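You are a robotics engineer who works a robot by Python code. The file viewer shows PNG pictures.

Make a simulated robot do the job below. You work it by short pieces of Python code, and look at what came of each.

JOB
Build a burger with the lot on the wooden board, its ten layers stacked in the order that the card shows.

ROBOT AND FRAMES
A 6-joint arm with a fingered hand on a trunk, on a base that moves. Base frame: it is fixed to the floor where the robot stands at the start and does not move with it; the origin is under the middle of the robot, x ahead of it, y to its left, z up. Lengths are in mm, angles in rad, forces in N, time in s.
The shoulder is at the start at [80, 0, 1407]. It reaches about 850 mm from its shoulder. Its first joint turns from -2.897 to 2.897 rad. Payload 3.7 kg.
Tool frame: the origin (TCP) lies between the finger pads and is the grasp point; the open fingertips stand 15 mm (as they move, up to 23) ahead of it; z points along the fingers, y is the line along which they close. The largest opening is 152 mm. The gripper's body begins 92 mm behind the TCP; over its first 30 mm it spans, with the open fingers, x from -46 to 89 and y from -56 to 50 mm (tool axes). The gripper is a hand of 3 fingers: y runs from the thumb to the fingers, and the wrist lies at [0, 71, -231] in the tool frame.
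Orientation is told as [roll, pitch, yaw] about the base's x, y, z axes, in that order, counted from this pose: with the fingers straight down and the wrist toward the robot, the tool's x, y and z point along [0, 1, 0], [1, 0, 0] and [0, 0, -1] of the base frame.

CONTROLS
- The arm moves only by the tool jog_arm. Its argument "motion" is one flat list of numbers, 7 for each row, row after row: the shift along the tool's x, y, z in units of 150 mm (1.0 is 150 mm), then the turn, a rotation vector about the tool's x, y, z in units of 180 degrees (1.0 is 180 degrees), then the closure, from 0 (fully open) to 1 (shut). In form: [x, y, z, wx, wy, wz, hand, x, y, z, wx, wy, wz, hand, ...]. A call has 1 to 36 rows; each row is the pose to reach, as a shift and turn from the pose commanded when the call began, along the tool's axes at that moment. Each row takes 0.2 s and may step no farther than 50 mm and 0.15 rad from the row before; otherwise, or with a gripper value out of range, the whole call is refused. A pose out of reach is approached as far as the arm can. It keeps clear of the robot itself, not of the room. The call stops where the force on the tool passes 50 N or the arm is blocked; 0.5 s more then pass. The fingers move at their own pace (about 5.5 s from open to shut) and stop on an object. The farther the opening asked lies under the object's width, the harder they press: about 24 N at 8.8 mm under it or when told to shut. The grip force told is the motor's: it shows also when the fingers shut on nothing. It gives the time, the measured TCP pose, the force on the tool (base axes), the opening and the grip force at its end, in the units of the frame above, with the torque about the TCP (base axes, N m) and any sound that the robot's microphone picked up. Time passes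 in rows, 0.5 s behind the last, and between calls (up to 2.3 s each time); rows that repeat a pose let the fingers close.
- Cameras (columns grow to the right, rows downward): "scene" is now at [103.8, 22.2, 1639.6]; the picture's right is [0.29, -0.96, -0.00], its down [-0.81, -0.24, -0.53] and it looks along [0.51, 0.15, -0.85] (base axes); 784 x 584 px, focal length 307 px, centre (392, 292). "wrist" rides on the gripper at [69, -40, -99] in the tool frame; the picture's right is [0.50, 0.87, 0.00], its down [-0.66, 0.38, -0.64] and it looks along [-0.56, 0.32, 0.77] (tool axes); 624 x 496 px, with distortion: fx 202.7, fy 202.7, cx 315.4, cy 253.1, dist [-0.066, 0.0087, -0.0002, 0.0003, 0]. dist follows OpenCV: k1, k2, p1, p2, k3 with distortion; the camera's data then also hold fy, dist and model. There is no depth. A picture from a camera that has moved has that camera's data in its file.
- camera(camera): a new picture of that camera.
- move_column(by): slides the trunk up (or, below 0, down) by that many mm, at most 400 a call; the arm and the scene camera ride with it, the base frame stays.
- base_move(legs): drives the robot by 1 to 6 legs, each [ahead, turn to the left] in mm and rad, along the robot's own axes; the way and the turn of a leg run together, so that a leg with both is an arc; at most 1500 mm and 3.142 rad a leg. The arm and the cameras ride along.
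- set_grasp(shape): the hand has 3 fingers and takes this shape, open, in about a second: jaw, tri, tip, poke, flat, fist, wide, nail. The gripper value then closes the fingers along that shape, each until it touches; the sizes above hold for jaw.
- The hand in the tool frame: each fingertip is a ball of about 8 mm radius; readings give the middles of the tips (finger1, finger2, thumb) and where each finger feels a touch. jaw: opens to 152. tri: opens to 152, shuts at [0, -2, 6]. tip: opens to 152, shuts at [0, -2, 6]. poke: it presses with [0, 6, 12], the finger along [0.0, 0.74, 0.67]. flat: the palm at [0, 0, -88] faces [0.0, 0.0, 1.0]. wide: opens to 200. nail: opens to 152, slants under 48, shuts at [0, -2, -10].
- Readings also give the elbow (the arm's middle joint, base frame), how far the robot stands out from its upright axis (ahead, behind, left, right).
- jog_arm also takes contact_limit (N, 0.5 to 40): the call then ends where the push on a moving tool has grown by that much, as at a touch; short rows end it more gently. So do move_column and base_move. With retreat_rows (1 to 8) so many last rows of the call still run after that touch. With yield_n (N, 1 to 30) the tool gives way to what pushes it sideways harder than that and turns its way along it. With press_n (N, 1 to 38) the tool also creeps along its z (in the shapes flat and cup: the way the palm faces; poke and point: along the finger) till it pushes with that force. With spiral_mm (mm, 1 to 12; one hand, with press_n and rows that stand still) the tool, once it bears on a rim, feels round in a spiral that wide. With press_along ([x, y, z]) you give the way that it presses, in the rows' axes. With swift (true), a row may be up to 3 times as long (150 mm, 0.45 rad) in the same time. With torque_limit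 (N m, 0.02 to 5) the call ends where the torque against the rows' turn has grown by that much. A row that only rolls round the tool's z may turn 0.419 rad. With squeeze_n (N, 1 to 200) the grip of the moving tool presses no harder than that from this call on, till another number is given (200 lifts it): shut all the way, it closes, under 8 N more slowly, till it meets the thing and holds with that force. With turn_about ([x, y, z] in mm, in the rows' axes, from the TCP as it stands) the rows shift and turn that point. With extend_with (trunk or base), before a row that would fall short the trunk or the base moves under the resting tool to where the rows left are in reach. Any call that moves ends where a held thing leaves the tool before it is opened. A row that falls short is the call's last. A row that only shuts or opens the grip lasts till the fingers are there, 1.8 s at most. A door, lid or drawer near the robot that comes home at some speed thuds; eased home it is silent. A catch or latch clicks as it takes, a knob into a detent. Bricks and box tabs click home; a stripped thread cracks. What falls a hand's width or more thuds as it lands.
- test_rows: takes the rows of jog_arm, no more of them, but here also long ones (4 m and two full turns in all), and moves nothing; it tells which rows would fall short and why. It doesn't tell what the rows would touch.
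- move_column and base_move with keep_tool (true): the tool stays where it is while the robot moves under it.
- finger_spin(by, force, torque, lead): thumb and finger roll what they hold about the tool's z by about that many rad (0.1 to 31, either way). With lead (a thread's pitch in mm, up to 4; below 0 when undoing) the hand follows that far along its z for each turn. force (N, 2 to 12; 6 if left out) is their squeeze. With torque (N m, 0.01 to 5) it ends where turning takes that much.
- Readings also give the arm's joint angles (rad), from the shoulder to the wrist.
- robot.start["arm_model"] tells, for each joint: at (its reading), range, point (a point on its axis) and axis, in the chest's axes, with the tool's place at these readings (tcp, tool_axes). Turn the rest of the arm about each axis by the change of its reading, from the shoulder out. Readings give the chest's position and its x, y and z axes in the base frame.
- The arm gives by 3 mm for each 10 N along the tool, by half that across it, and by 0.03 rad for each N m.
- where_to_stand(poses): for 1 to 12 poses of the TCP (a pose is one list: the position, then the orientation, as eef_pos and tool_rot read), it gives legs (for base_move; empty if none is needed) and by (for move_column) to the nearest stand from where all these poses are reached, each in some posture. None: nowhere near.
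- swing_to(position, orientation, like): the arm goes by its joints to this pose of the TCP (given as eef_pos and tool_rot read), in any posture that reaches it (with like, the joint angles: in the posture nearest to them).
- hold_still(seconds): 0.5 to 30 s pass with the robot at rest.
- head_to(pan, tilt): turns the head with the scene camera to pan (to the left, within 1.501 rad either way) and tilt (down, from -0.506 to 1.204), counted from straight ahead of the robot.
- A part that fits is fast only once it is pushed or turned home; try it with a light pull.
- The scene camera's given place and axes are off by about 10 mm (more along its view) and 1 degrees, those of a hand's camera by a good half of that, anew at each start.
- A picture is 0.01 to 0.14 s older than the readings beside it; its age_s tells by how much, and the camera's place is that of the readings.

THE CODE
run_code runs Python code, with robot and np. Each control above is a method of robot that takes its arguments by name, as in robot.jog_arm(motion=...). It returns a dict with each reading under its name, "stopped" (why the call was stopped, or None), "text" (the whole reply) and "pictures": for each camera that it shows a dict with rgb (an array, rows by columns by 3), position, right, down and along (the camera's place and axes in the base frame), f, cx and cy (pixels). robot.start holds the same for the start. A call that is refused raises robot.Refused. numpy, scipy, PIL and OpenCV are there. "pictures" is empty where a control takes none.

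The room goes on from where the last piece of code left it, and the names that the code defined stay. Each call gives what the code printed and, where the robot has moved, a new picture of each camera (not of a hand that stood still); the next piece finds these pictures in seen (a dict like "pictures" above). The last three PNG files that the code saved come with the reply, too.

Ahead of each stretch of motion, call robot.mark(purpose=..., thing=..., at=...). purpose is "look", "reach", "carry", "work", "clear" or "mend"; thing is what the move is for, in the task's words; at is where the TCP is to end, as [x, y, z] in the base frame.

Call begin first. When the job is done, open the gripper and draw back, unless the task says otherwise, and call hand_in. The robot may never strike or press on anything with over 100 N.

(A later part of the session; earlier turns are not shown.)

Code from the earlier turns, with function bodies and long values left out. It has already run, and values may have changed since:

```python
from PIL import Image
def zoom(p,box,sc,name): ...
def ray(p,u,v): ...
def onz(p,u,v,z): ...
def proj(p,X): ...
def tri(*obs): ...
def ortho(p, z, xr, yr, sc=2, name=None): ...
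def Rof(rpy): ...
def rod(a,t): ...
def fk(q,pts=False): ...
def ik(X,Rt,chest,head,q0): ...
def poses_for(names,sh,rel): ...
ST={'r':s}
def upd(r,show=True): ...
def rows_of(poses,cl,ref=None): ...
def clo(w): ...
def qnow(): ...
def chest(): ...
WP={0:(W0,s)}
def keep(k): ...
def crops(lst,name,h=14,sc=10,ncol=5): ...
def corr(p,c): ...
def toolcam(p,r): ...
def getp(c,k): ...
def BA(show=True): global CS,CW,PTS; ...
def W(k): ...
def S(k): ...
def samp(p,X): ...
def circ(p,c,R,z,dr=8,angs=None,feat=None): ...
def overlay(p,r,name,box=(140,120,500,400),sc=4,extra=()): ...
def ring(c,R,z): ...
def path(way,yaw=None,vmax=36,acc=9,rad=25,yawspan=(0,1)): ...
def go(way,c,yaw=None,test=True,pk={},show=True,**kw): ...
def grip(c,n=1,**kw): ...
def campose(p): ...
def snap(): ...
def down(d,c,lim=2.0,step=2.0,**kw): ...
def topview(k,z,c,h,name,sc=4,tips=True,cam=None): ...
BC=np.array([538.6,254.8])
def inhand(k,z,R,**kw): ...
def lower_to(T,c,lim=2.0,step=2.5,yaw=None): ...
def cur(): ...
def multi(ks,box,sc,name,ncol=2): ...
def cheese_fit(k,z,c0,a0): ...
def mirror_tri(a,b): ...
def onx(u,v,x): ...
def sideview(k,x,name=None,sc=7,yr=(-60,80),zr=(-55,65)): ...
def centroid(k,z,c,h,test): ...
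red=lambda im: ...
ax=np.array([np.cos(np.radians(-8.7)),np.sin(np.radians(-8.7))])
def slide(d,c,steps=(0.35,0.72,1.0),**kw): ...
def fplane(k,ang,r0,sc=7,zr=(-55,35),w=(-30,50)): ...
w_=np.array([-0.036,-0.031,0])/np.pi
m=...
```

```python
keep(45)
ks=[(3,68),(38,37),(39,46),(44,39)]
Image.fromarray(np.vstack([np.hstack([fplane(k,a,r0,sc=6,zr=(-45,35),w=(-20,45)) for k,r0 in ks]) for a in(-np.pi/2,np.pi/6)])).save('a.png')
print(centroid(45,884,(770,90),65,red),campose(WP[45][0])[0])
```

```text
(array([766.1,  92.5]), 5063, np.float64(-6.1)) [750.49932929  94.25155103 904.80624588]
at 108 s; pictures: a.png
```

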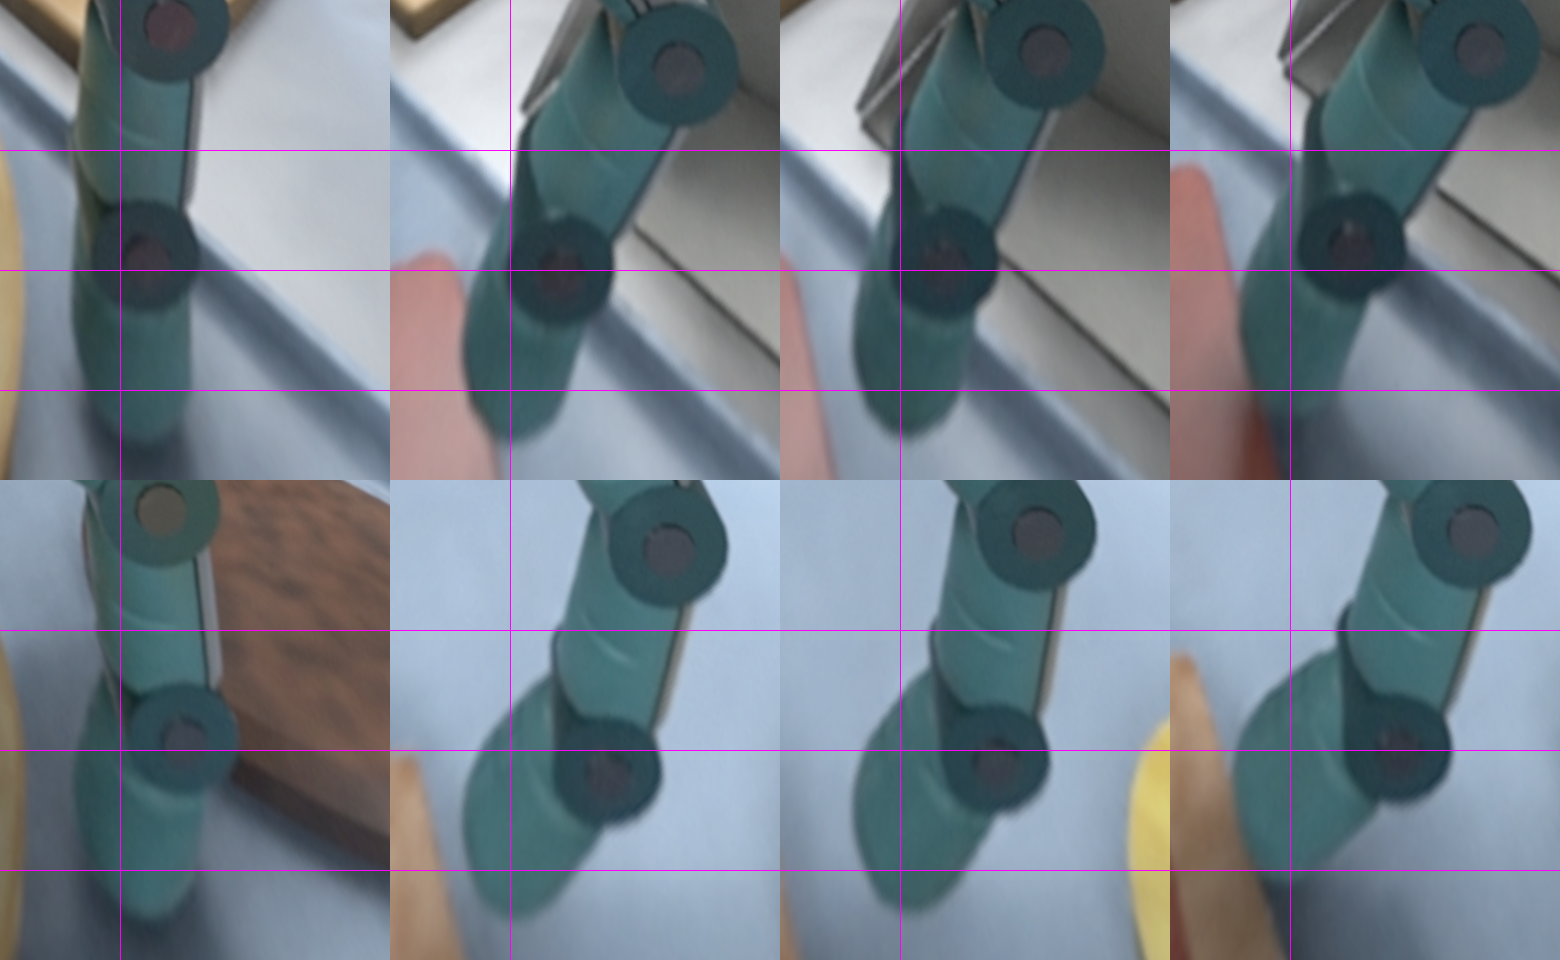

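```python
robot.mark(purpose='mend',thing='bacon',at=[715,52,899])
X,_=cur();Rc=Rof([-0.033,-0.035,-2.251]);Xc=campose(WP[45][0])[0]
T=X[:2]+(np.array([766.1,92.5])-20*ax-Xc[:2])
Rt=Rof([-0.008,-0.008,-2.27])
P=[(np.r_[X[:2]*.5+T*.5,905],Rt),(np.r_[T,904],Rt),(np.r_[T,901.5],Rt),(np.r_[T,900],Rt)]
r=upd(robot.jog_arm(motion=rows_of(P,clo(73),(X,Rc)),squeeze_n=1.8))
r=upd(robot.jog_arm(motion=[0,0,0.6/150,0,0,0,clo(68),0,0,1.5/150,0,0,0,clo(60),0,0,1.5/150,0,0,0,clo(60)]));print(cur()[0])
```

```text
{'t': 109.3, 'stopped': None, 'eef_pos': [747.1, 96.7, 899.9], 'tool_rot': [-0.009, -0.013, -2.266], 'ft_force': [-0.2, -0.2, 1.0], 'torque': [-0.04, -0.03, 0.0], 'width': 72.4, 'grip_force': 0.0, 'fingertips': [[38.8, 22.8, 6.1], [-39.0, 22.5, 6.6], [-0.7, -45.2, 5.9]], 'joint angles': [0.443, 0.511, 0.0, 1.211, 0.553, -1.311, 2.194], 'chest position': [170.4, 34.1, 1406.1]}
   ['touch: [[40.8, 18.0, 15.6], -, -]', "joints allow a turn about the tool's z of: [0.698, -1.222]"]
{'t': 110.4, 'stopped': None, 'eef_pos': [746.5, 97.2, 898.9], 'tool_rot': [-0.005, -0.01, -2.27], 'ft_force': [0.3, -1.4, 2.3], 'torque': [0.03, 0.01, 0.01], 'width': 70.2, 'grip_force': 2.2, 'fingertips': [[36.8, 20.7, 4.5], [-36.3, 20.0, 5.8], [-0.1, -40.4, 4.6]], 'joint angles': [0.442, 0.504, 0.0, 1.218, 0.553, -1.307, 2.192], 'chest position': [170.9, 34.0, 1406.1]}
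   ['touch: [[36.8, 15.8, 14.5], [-37.5, 18.2, 15.0], [1.7, -44.5, 13.7]]', "joints allow a turn about the tool's z of: [0.698, -1.222]"]
[746.3757973   96.46190291 899.89737025]
at 110 s; pictures: scene, wrist
```

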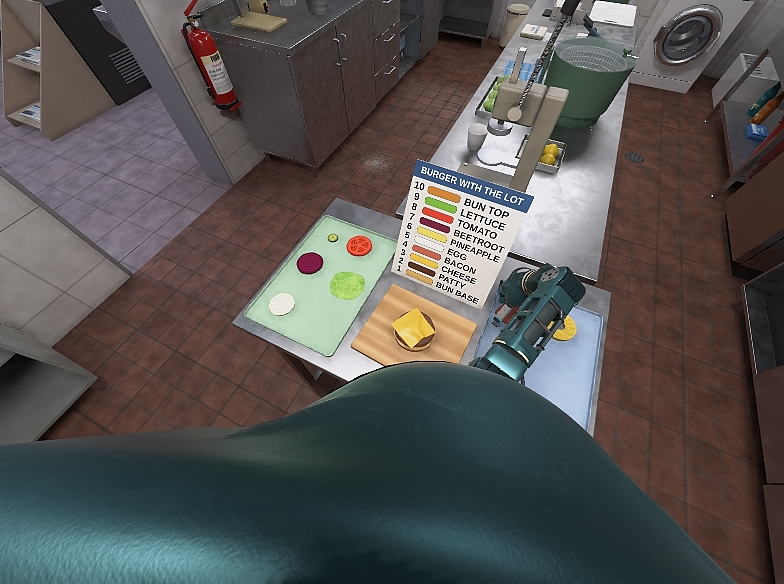

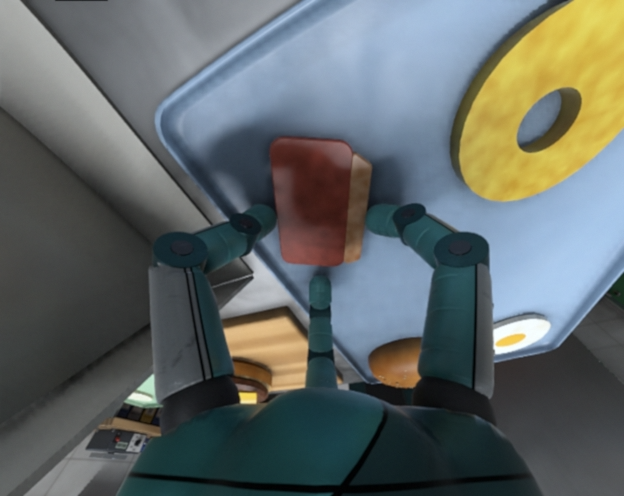

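```python
r=upd(robot.jog_arm(motion=[0,0,-1.3/150,0,0,0,clo(60)]*2));print(cur()[0])
keep(46)
```

```text
{'t': 111.0, 'stopped': None, 'eef_pos': [746.0, 96.3, 898.6], 'tool_rot': [-0.008, -0.011, -2.267], 'ft_force': [0.1, 0.5, 1.7], 'torque': [0.02, -0.02, -0.02], 'width': 70.1, 'grip_force': 2.6, 'fingertips': [[35.7, 20.2, 4.8], [-35.8, 21.4, 5.2], [0.4, -42.1, 5.4]], 'joint angles': [0.443, 0.504, 0.0, 1.22, 0.553, -1.311, 2.194], 'chest position': [171.0, 34.1, 1406.1]}
   ['touch: [-, -, [4.9, -43.6, 13.7]]', "joints allow a turn about the tool's z of: [0.698, -1.222]"]
[745.74680988  96.35024572 899.7410531 ]
at 111 s; pictures: scene, wrist
```

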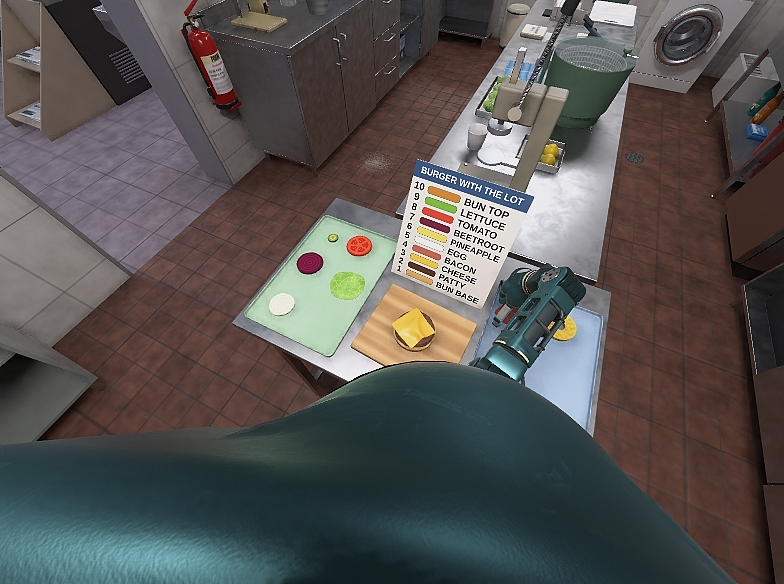

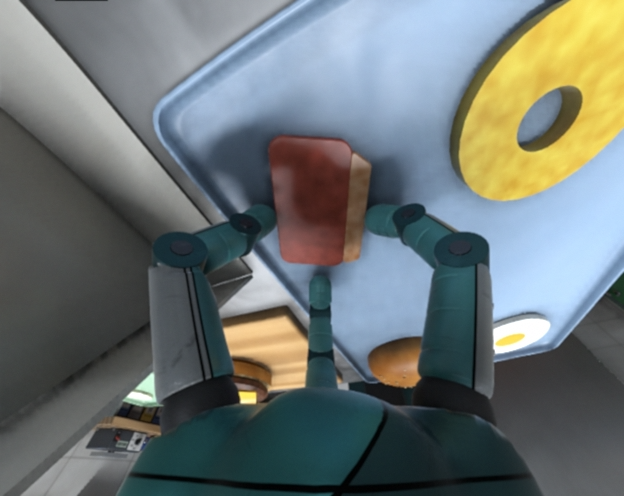

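```python
r=upd(robot.jog_arm(motion=[0,0,-0.7/150,0,0,0,clo(56)]*3,squeeze_n=3));print(cur()[0])
print(r.get('touch'))
X,_=cur();Rc=Rof([-0.008,-0.011,-2.267]);T=np.array([715,52.]);P=[]
for i in range(1,11):
    u=(1-np.cos(np.pi*i/10))/2;v=(1-np.cos(np.pi*max(0,i-1)/9))/2
    P.append((np.r_[X[:2]+(T-X[:2])*u,X[2]],Rof([-0.008*(1-u),-0.011*(1-u),-2.267+0.7*v])))
mdrag=rows_of(P,clo(56),(X,Rc));print(robot.test_rows(motion=mdrag)['text'])
```

```text
{'t': 112.3, 'stopped': 'stopped in row 3: the held thing left the tool; the commanded pose is now the measured one', 'eef_pos': [745.9, 96.0, 899.5], 'tool_rot': [-0.008, -0.013, -2.269], 'ft_force': [-0.9, 0.4, 0.1], 'torque': [-0.03, 0.0, 0.02], 'width': 61.3, 'grip_force': 2.8, 'fingertips': [[32.2, 19.5, -1.3], [-33.5, 19.1, 0.3], [0.0, -35.7, -2.4]], 'joint angles': [0.443, 0.504, 0.0, 1.222, 0.553, -1.314, 2.196], 'chest position': [171.1, 34.1, 1406.1]}
   ['mean force: [0.19, -0.08, 0.24]', "joints allow a turn about the tool's z of: [0.698, -1.222]", 'stopped in row 3: the held thing left the tool; the commanded pose is now the measured one']
[746.28495509  95.75004326 900.15149697]
None
every row is in reach
fingertips at the last pose, as now bent (base frame): [[747.0, 34.0, 901.0], [682.0, 34.0, 900.0], [715.0, 89.0, 902.0]]
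at 112 s; pictures: scene, wrist
```

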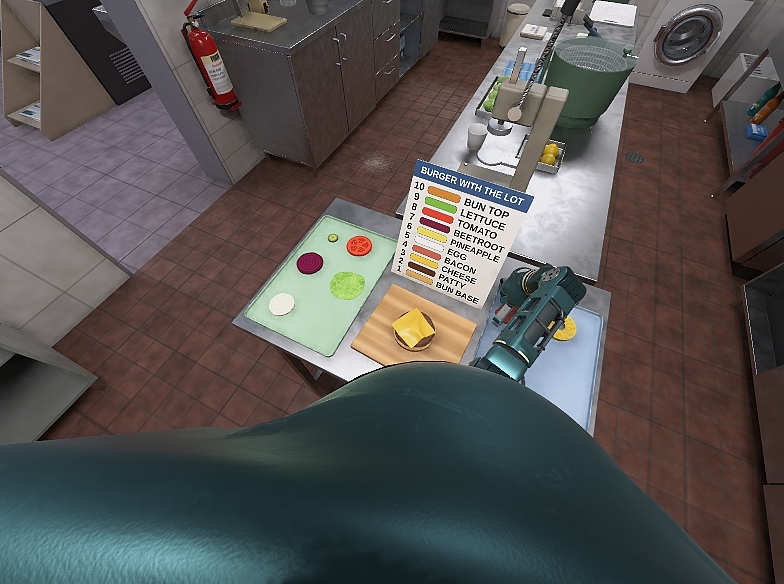

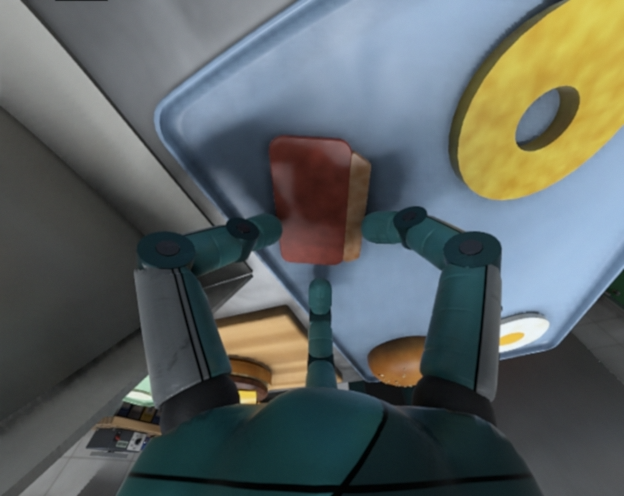

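```python
keep(47)
r=upd(robot.jog_arm(motion=[0,0,0,0,0,0,clo(58)]*4,press_n=2));print(cur()[0])
WP[48]=(snap(),ST['r'])
Image.fromarray(np.hstack([fplane(47,a,38,sc=6,zr=(-45,35),w=(-20,45)) for a in(-np.pi/2,np.pi/6)])).save('a.png')
```

```text
{'t': 113.4, 'stopped': None, 'eef_pos': [745.8, 96.5, 896.2], 'tool_rot': [-0.008, -0.013, -2.267], 'ft_force': [0.1, -1.4, -0.8], 'torque': [-0.01, 0.03, -0.01], 'width': 58.3, 'grip_force': 0.0, 'fingertips': [[31.7, 19.3, -3.7], [-32.3, 19.0, -3.2], [0.0, -36.9, -3.8]], 'joint angles': [0.445, 0.506, 0.0, 1.21, 0.555, -1.304, 2.189], 'chest position': [171.1, 34.1, 1406.1]}
   ['mean force: [-0.03, -0.29, 0.29]', "joints allow a turn about the tool's z of: [0.698, -1.222]"]
[745.74353404  96.23085892 896.76549972]
at 113 s; pictures: scene, wrist, a.png
```

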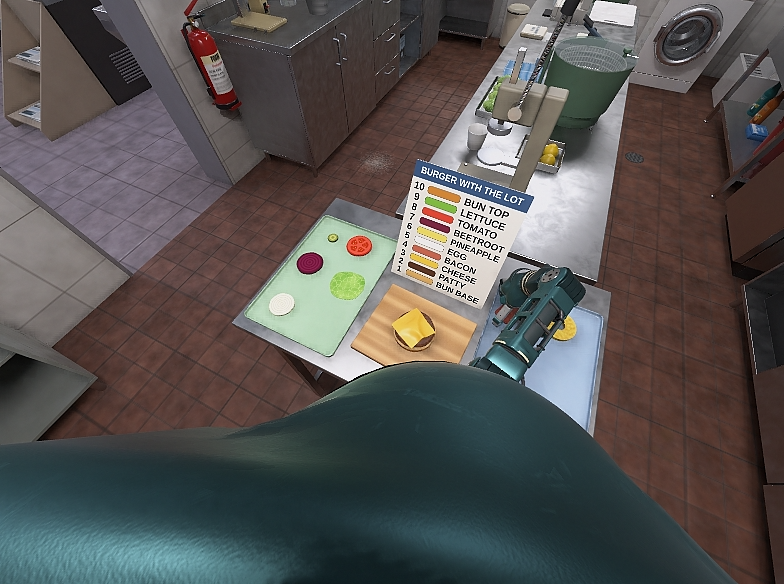

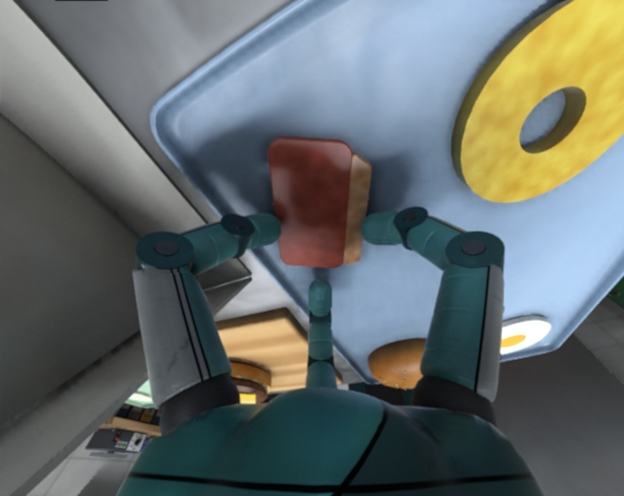

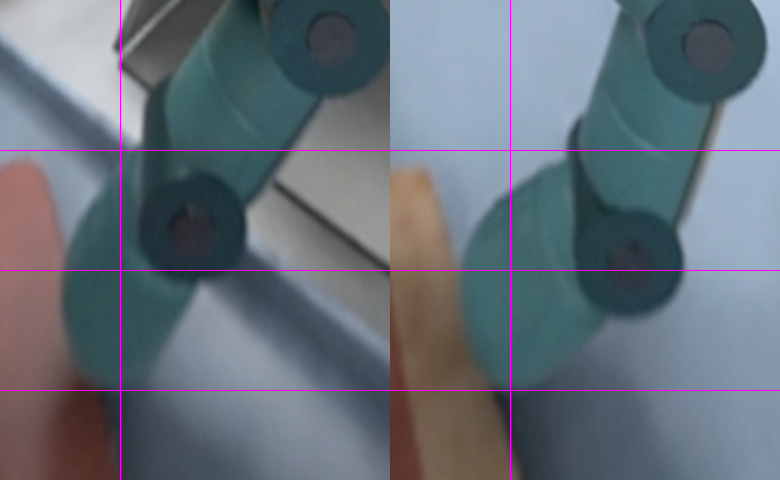

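```python
keep(49)
Xc=campose(WP[49][0])[0];cb=centroid(49,885,(766,92),65,red);print(Xc,cb)
a_=-2.267+np.radians(120);ax=np.array([np.cos(a_),np.sin(a_)])
d=cb[0]-25.5*ax-Xc[:2];print(d)
X,_=cur();Rc=Rof([-0.008,-0.013,-2.267]);Rt=Rof([-0.008,-0.005,-2.267])
P=[(np.r_[X[:2]+d*f,z],Rt) for f,z in((0.4,899),(0.8,900),(1,900))]+[(np.r_[X[:2]+d,900],Rt)]
r=upd(robot.jog_arm(motion=rows_of(P,clo(62.5),(X,Rc)),squeeze_n=7))
WP[50]=(snap(),ST['r']);print(campose(WP[50][0])[0],centroid(50,885,(766,92),65,red))
Image.fromarray(np.hstack([fplane(k,a,r0,sc=6,zr=(-45,35),w=(-20,45)) for k,r0 in((49,37),(50,39)) for a in(-np.pi/2,np.pi/6)])).save('a.png')
topview(50,885,(760,92),70,'b.png',sc=6);
```

```text
[745.70589006  96.05143153 897.14249953] (array([766.3,  93.1]), 4902, np.float64(-6.0))
[-4.52697844  1.42817102]
{'t': 114.4, 'stopped': None, 'eef_pos': [742.6, 97.7, 898.3], 'tool_rot': [-0.006, -0.004, -2.267], 'ft_force': [0.5, 0.2, 0.5], 'torque': [-0.04, 0.0, 0.0], 'width': 62.3, 'grip_force': 0.1, 'fingertips': [[33.6, 20.4, 0.2], [-34.4, 19.9, -0.1], [-0.2, -38.9, -0.2]], 'joint angles': [0.443, 0.485, 0.0, 1.255, 0.557, -1.318, 2.199], 'chest position': [171.1, 34.1, 1406.1]}
   ["joints allow a turn about the tool's z of: [0.698, -1.222]"]
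[741.63934893  96.93266654 899.74743446] (array([767. ,  92.3]), 4923, np.float64(-6.1))
at 114 s; pictures: scene, wrist, a.png, b.png
```

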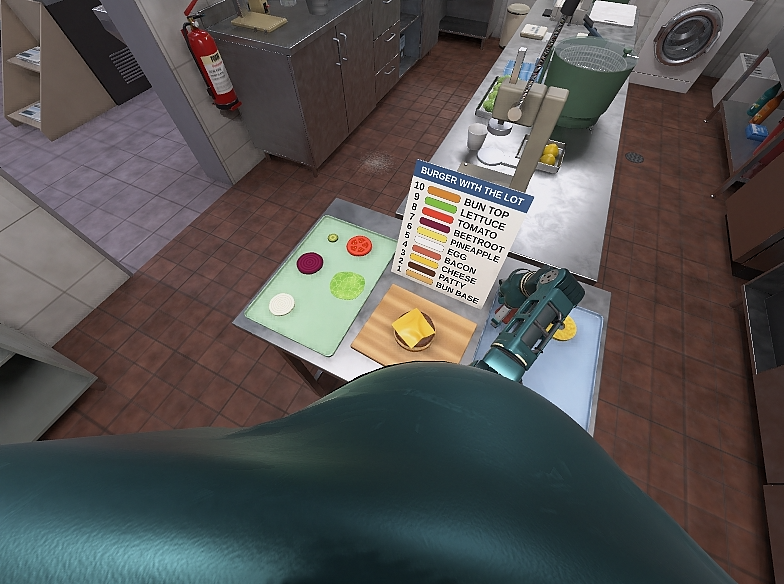

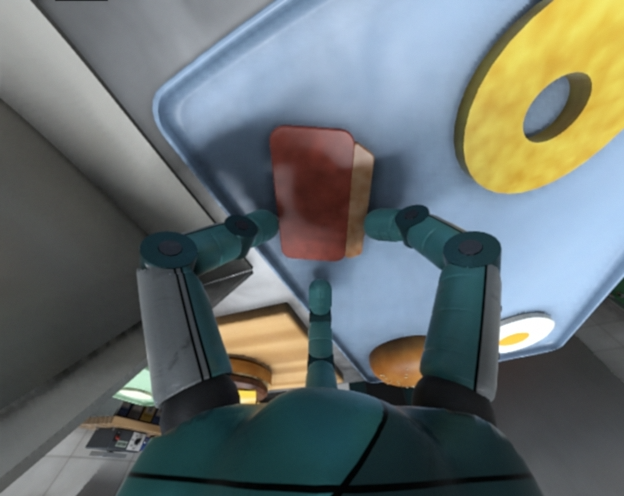

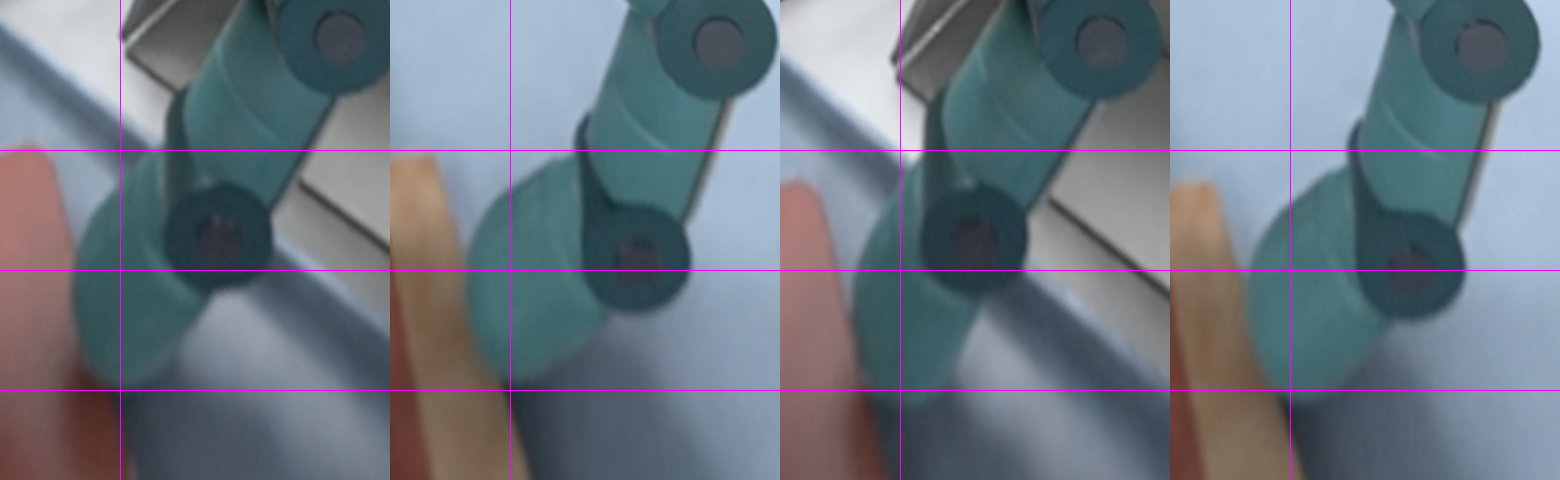

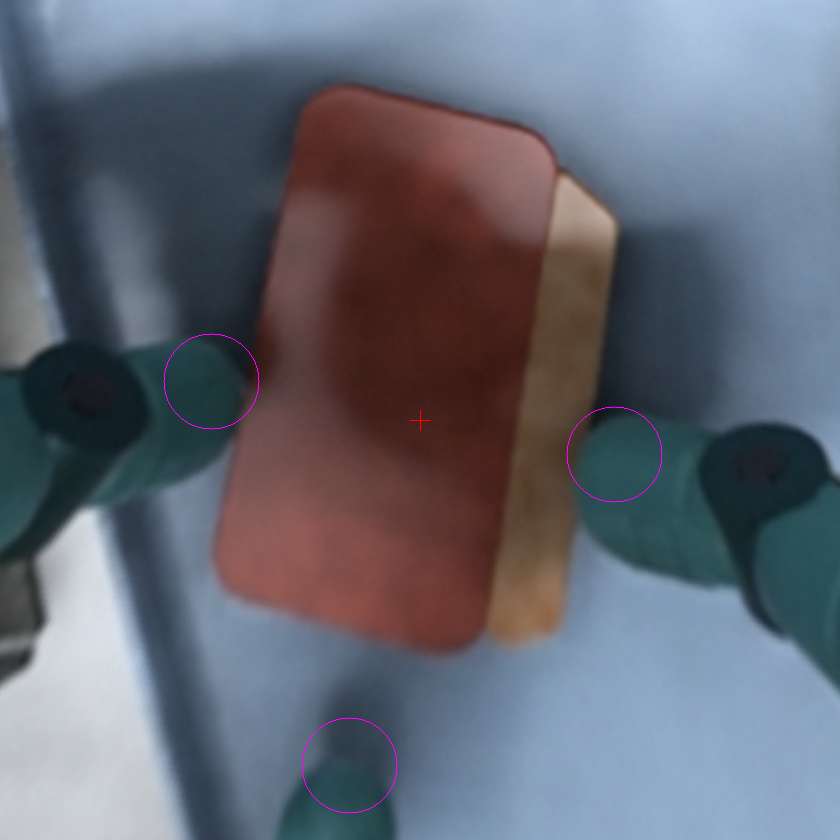

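```python
lat=np.array([-ax[1],ax[0]]);X,_=cur();Rt=Rof([-0.007,-0.004,-2.267]);d=-2.4*lat+0.8*ax
P=[(np.r_[X[:2]+d,X[2]-dz],Rt) for dz in(0.5,2,3.5)]
r=upd(robot.jog_arm(motion=rows_of(P,clo(62.5),(X,Rt))))
r=upd(robot.jog_arm(motion=[0,0,0,0,0,0,clo(62.5)]*5,press_n=4));print(cur()[0])
WP[51]=(snap(),ST['r'])
topview(51,885,(760,92),70,'b.png',sc=6);
```

```text
{'t': 115.3, 'stopped': None, 'eef_pos': [743.3, 97.7, 896.6], 'tool_rot': [-0.006, -0.004, -2.267], 'ft_force': [0.0, 0.2, 1.0], 'torque': [-0.01, -0.04, 0.0], 'width': 62.3, 'grip_force': 0.1, 'fingertips': [[33.6, 20.4, 0.2], [-34.4, 19.9, -0.1], [-0.2, -38.9, -0.2]], 'joint angles': [0.449, 0.487, 0.0, 1.239, 0.562, -1.309, 2.187], 'chest position': [171.0, 34.2, 1406.1]}
   ['touch: [-, -, [1.6, -36.0, 6.9]]', "joints allow a turn about the tool's z of: [0.698, -1.222]"]
{'t': 116.5, 'stopped': None, 'eef_pos': [741.9, 96.2, 893.9], 'tool_rot': [-0.004, -0.001, -2.267], 'ft_force': [-0.3, 0.2, 2.5], 'torque': [0.01, -0.08, -0.03], 'width': 62.6, 'grip_force': 0.1, 'fingertips': [[33.6, 20.4, 0.2], [-34.4, 19.9, -0.1], [-0.6, -39.5, 0.4]], 'joint angles': [0.45, 0.483, 0.0, 1.234, 0.565, -1.3, 2.18], 'chest position': [170.5, 34.1, 1406.1]}
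   ['mean force: [-0.01, 0.1, 2.66]', 'touch: [[33.0, 16.7, 8.9], -, [2.5, -36.1, 5.2]]', "joints allow a turn about the tool's z of: [0.698, -1.222]"]
[741.35929796  94.87400843 893.50841236]
at 117 s; pictures: scene, wrist, b.png
```

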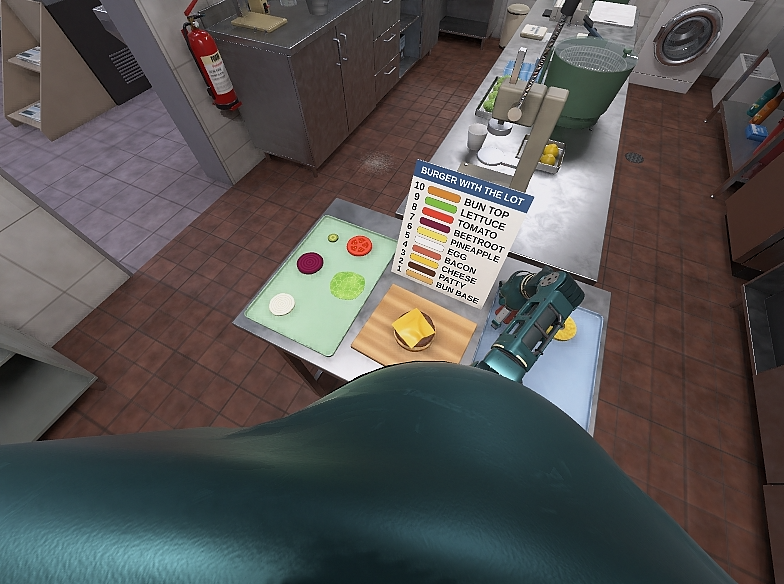

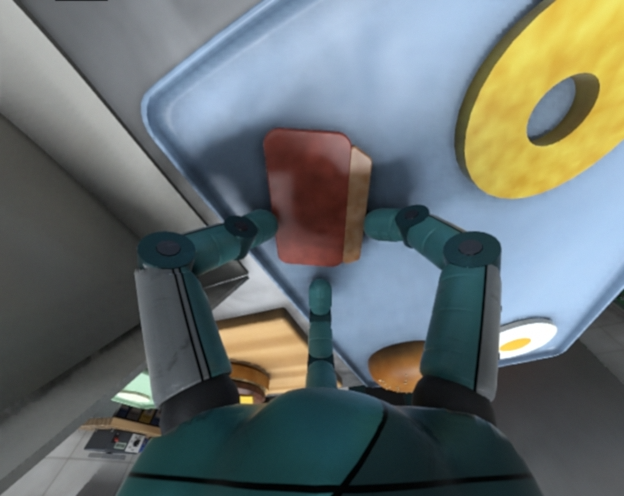

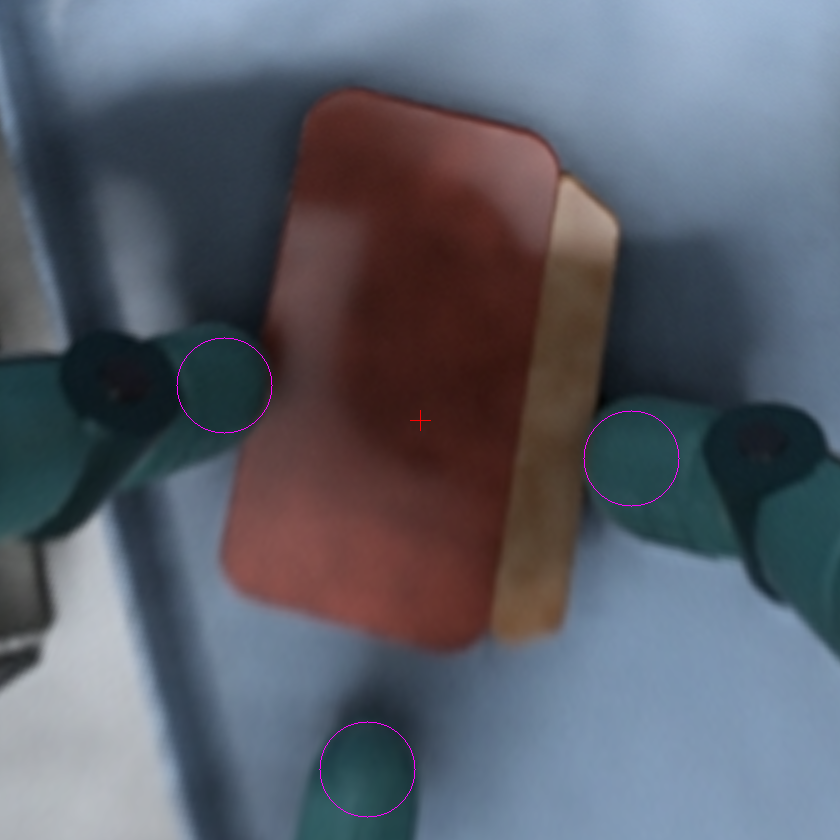

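```python
r=upd(robot.jog_arm(motion=[0,0,0,0,0,0,clo(50)]*3,press_n=3,squeeze_n=6));print(cur()[0])
WP[52]=(snap(),ST['r'])
Image.fromarray(np.hstack([fplane(k,a,r0,sc=6,zr=(-45,35),w=(-20,45)) for k,r0 in((51,39),(52,39)) for a in(-np.pi/2,np.pi/6)])).save('a.png')
```

```text
{'t': 117.8, 'stopped': None, 'eef_pos': [742.5, 96.6, 893.2], 'tool_rot': [-0.004, -0.001, -2.269], 'ft_force': [0.8, -0.3, 1.6], 'torque': [0.07, -0.07, 0.01], 'width': 57.4, 'grip_force': 6.2, 'fingertips': [[30.4, 18.2, -2.5], [-25.4, 13.5, -6.3], [0.4, -38.4, -1.8]], 'joint angles': [0.45, 0.483, 0.0, 1.23, 0.565, -1.299, 2.18], 'chest position': [170.9, 34.1, 1406.1]}
   ['mean force: [0.37, 0.41, 2.61]', 'touch: [[30.8, 12.3, 4.5], -, [4.3, -37.2, 6.8]]', "joints allow a turn about the tool's z of: [0.698, -1.222]"]
[741.76010042  95.3030589  893.32520308]
at 118 s; pictures: scene, wrist, a.png
```

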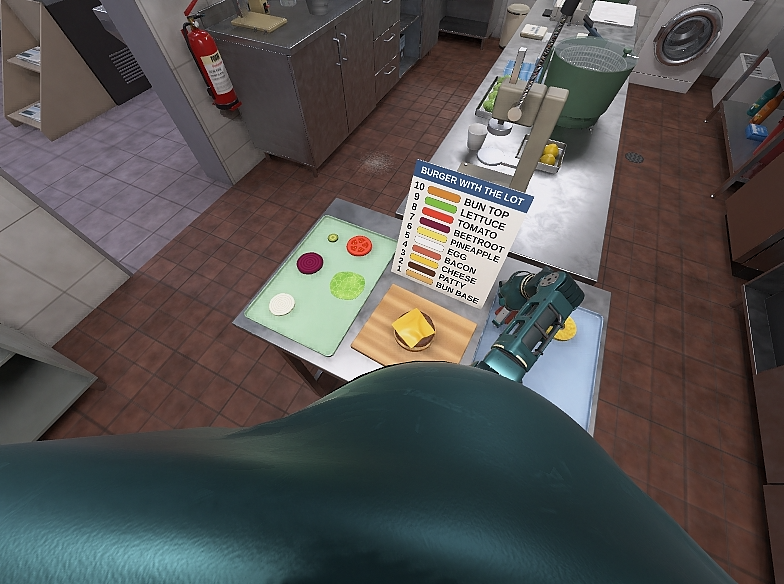

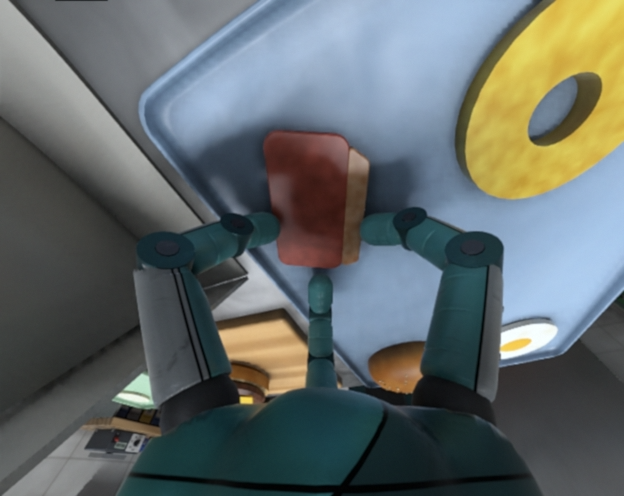

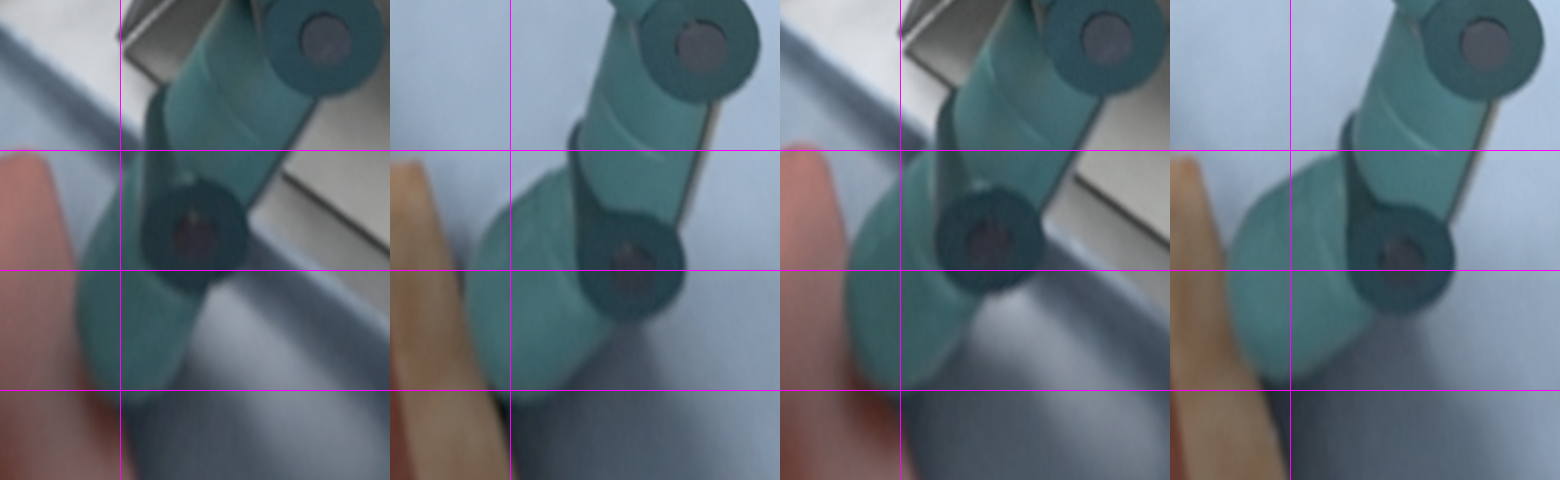

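```python
robot.mark(purpose='carry',thing='bacon',at=[BC[0]-22,BC[1],943])
m=[]
for d in(1.5,3.5,6,9,12): m+=[0,0,-d/150,0,0,0,clo(50)]
r=upd(robot.jog_arm(motion=m));print(cur()[0])
WP[53]=(snap(),ST['r'])
multi([52,53],(190,105,450,330),3,'a.png')
```

```text
{'t': 119.1, 'stopped': None, 'eef_pos': [741.4, 96.1, 903.8], 'tool_rot': [-0.004, -0.003, -2.269], 'ft_force': [-0.3, -0.6, 0.6], 'torque': [-0.01, 0.02, 0.0], 'width': 57.1, 'grip_force': 6.2, 'fingertips': [[30.4, 18.2, -2.5], [-25.4, 13.5, -6.3], [0.4, -38.4, -1.8]], 'joint angles': [0.45, 0.483, 0.0, 1.276, 0.557, -1.337, 2.204], 'chest position': [171.2, 34.1, 1406.1]}
   ['touch: [[31.2, 11.5, 5.9], -, [4.0, -36.5, 5.4]]', "joints allow a turn about the tool's z of: [0.698, -1.222]"]
[741.47697769  94.53230404 905.27322758]
at 119 s; pictures: scene, wrist, a.png
```

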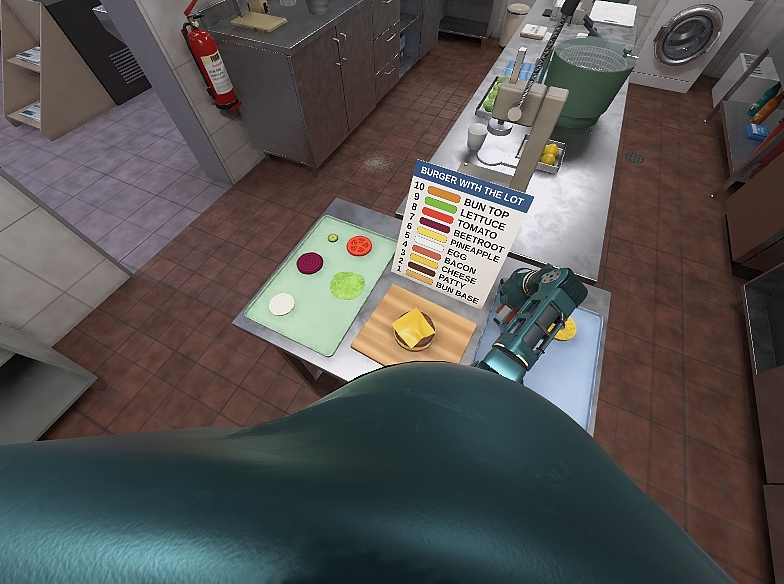

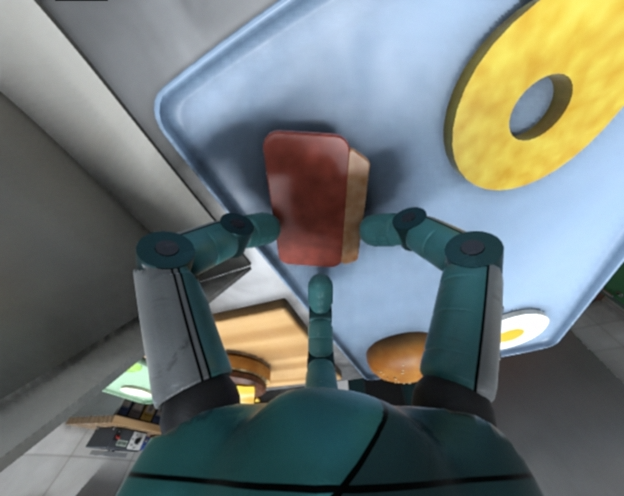

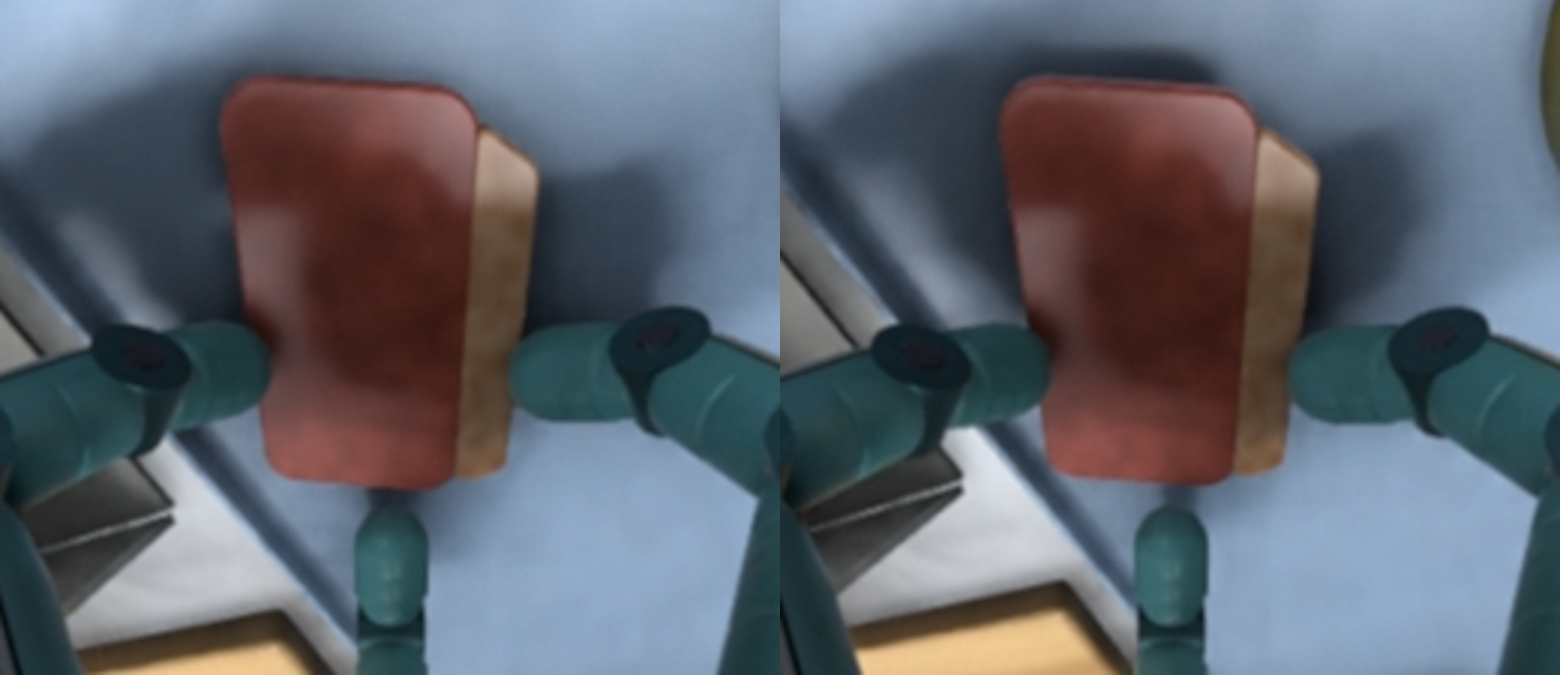

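```python
Xc,Rr=campose(WP[52][0]);cb=centroid(52,885,(766,92),65,red)[0];ob=Rr.T@np.r_[cb-Xc[:2],0];print(ob)
yw=-2.16;T=BC-(Rof([0,0,yw])@ob)[:2]
robot.mark(purpose='carry',thing='bacon',at=[T[0],T[1],942])
X=cur()[0]
r=go([[X[0]-10,X[1]-4,930],[645,80,962],[*T,978],[*T,958]],clo(50),yaw=yw,pk=dict(vmax=22,acc=4,rad=40))
WP[54]=(snap(),ST['r']);print(campose(WP[54][0])[0],T,circ(W(54),BC,50,923.3,dr=5))
multi([53,54],(190,105,450,330),3,'a.png')
```

```text
[ 20.31351864 -14.27057207  -0.11882248]
{'t': 123.8, 'stopped': None, 'eef_pos': [514.6, 255.8, 959.3], 'tool_rot': [-0.007, -0.004, -2.158], 'ft_force': [-0.2, -0.2, -0.4], 'torque': [0.0, -0.01, 0.01], 'width': 55.4, 'grip_force': 5.9, 'fingertips': [[32.3, 18.1, -4.5], [-25.4, 13.5, -6.3], [0.4, -38.4, -1.8]], 'joint angles': [-0.117, -0.005, 0.0, 2.197, 0.298, -1.557, 2.768], 'chest position': [171.0, 34.3, 1406.1]}
   ['touch: [[30.9, 13.0, 4.8], -, [4.4, -36.0, 5.7]]', "joints allow a turn about the tool's z of: [0.175, -0.873]"]
[514.43357421 253.71506583 959.5788415 ] [513.78153186 254.22388737] (array([537.6, 254.6,  50.3]), 1.36)
at 124 s; pictures: scene, wrist, a.png
```

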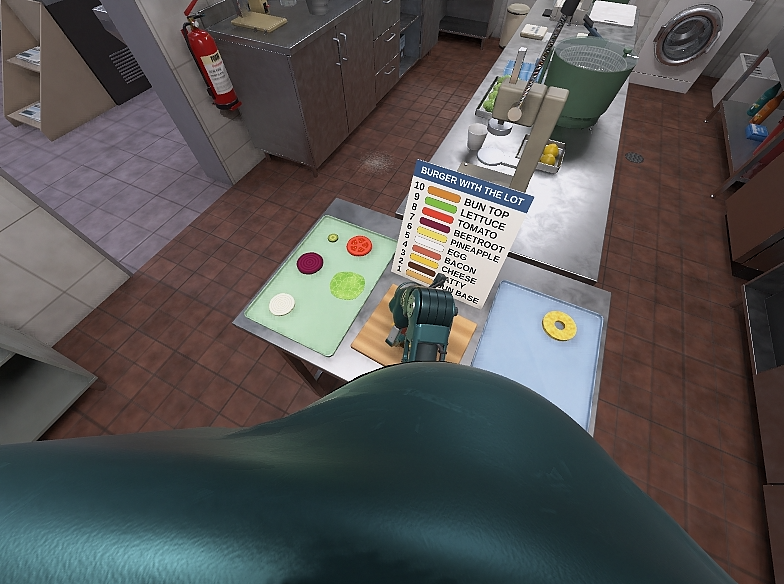

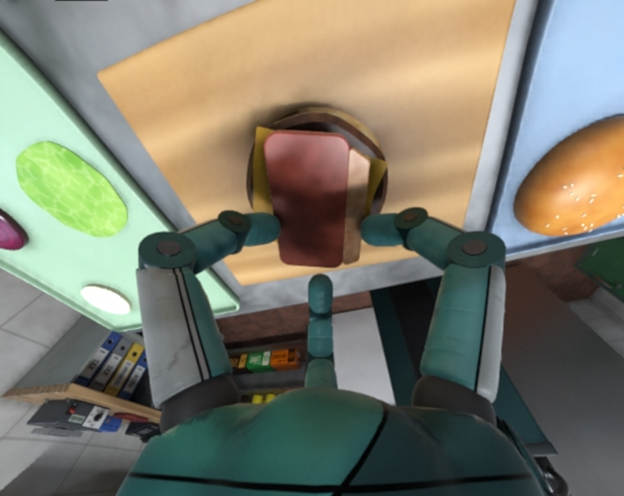

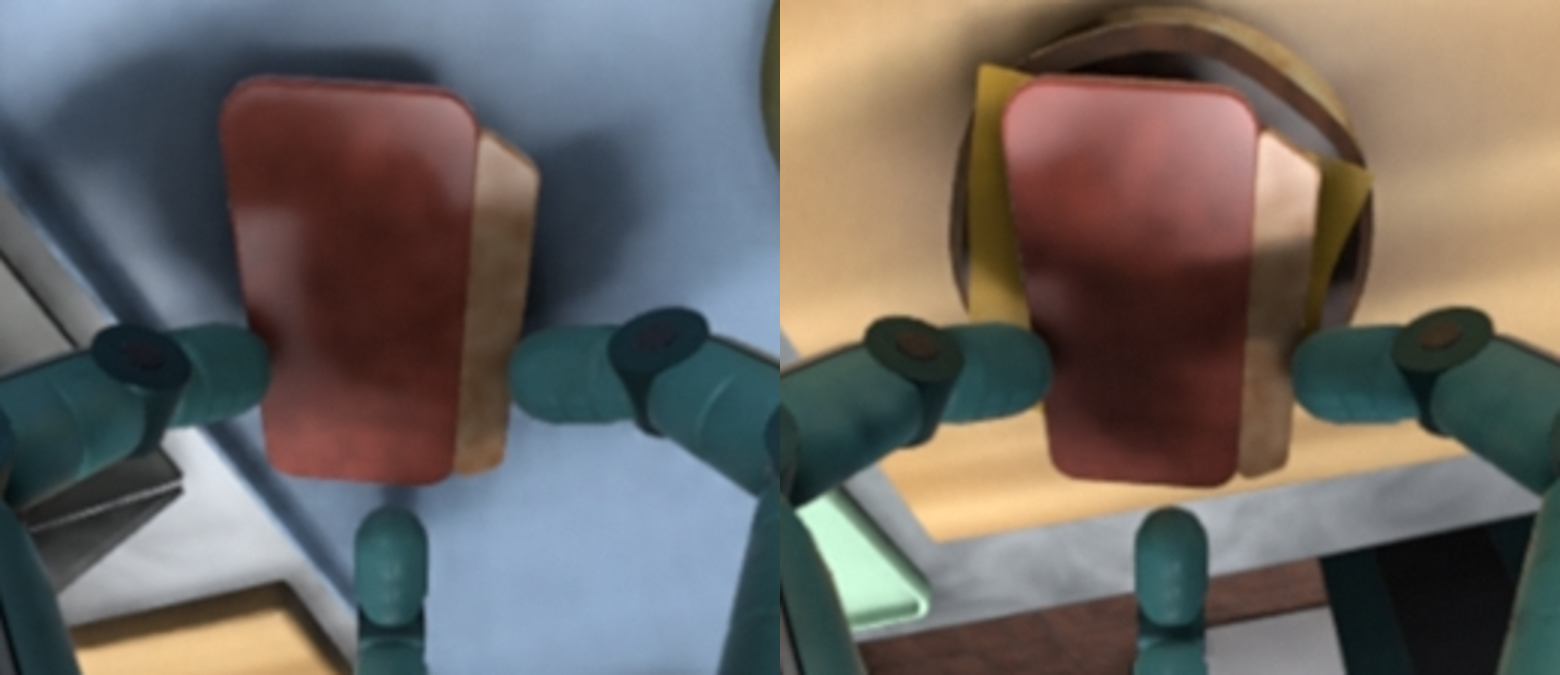

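```python
X=cur()[0]
r=lower_to([X[0]-0.8,X[1]+0.3,937],clo(50),lim=2.5)
WP[55]=(snap(),ST['r'])
robot.mark(purpose='clear',thing='bacon',at=[T[0],T[1],955])
m=[]
for w,d in((62,2.5),(66,6),(72,11),(80,14)): m+=[0,0,-d/150,0,0,0,clo(w)]
r=upd(robot.jog_arm(motion=m))
WP[56]=(snap(),ST['r'])
multi([55,56],(190,105,450,330),3,'a.png')
```

```text
{'t': 126.1, 'stopped': "stopped in row 9: the force on the tool changed by as much as was asked; the commanded pose now lies on the row's line, as far along as the tool got", 'eef_pos': [513.5, 255.4, 940.9], 'tool_rot': [-0.003, 0.002, -2.155], 'ft_force': [-0.7, 0.0, 0.1], 'torque': [0.01, 0.01, 0.0], 'width': 55.4, 'grip_force': 5.7, 'fingertips': [[32.3, 18.1, -4.5], [-25.4, 13.5, -6.3], [0.4, -38.4, -1.8]], 'joint angles': [-0.12, -0.035, 0.0, 2.157, 0.298, -1.48, 2.747], 'chest position': [171.0, 34.2, 1406.1]}
   ['touch: [[31.4, 12.7, 4.8], -, [3.6, -36.0, 5.8]]', "joints allow a turn about the tool's z of: [0.175, -1.047]", "stopped in row 9: the force on the tool changed by as much as was asked; the commanded pose now lies on the row's line, as far along as the tool got"]
  at [512.9 255.3 941.1]
{'t': 127.4, 'stopped': None, 'eef_pos': [512.2, 256.2, 954.7], 'tool_rot': [-0.003, 0.002, -2.157], 'ft_force': [0.5, -0.5, 0.5], 'torque': [-0.01, 0.0, 0.01], 'width': 78.4, 'grip_force': 0.1, 'fingertips': [[40.5, 24.8, 6.3], [-41.8, 22.9, 6.4], [0.8, -47.2, 6.2]], 'joint angles': [-0.12, -0.017, 0.0, 2.194, 0.297, -1.532, 2.765], 'chest position': [171.0, 34.2, 1406.1]}
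   ["joints allow a turn about the tool's z of: [0.175, -0.873]"]
at 127 s; pictures: scene, wrist, a.png
```

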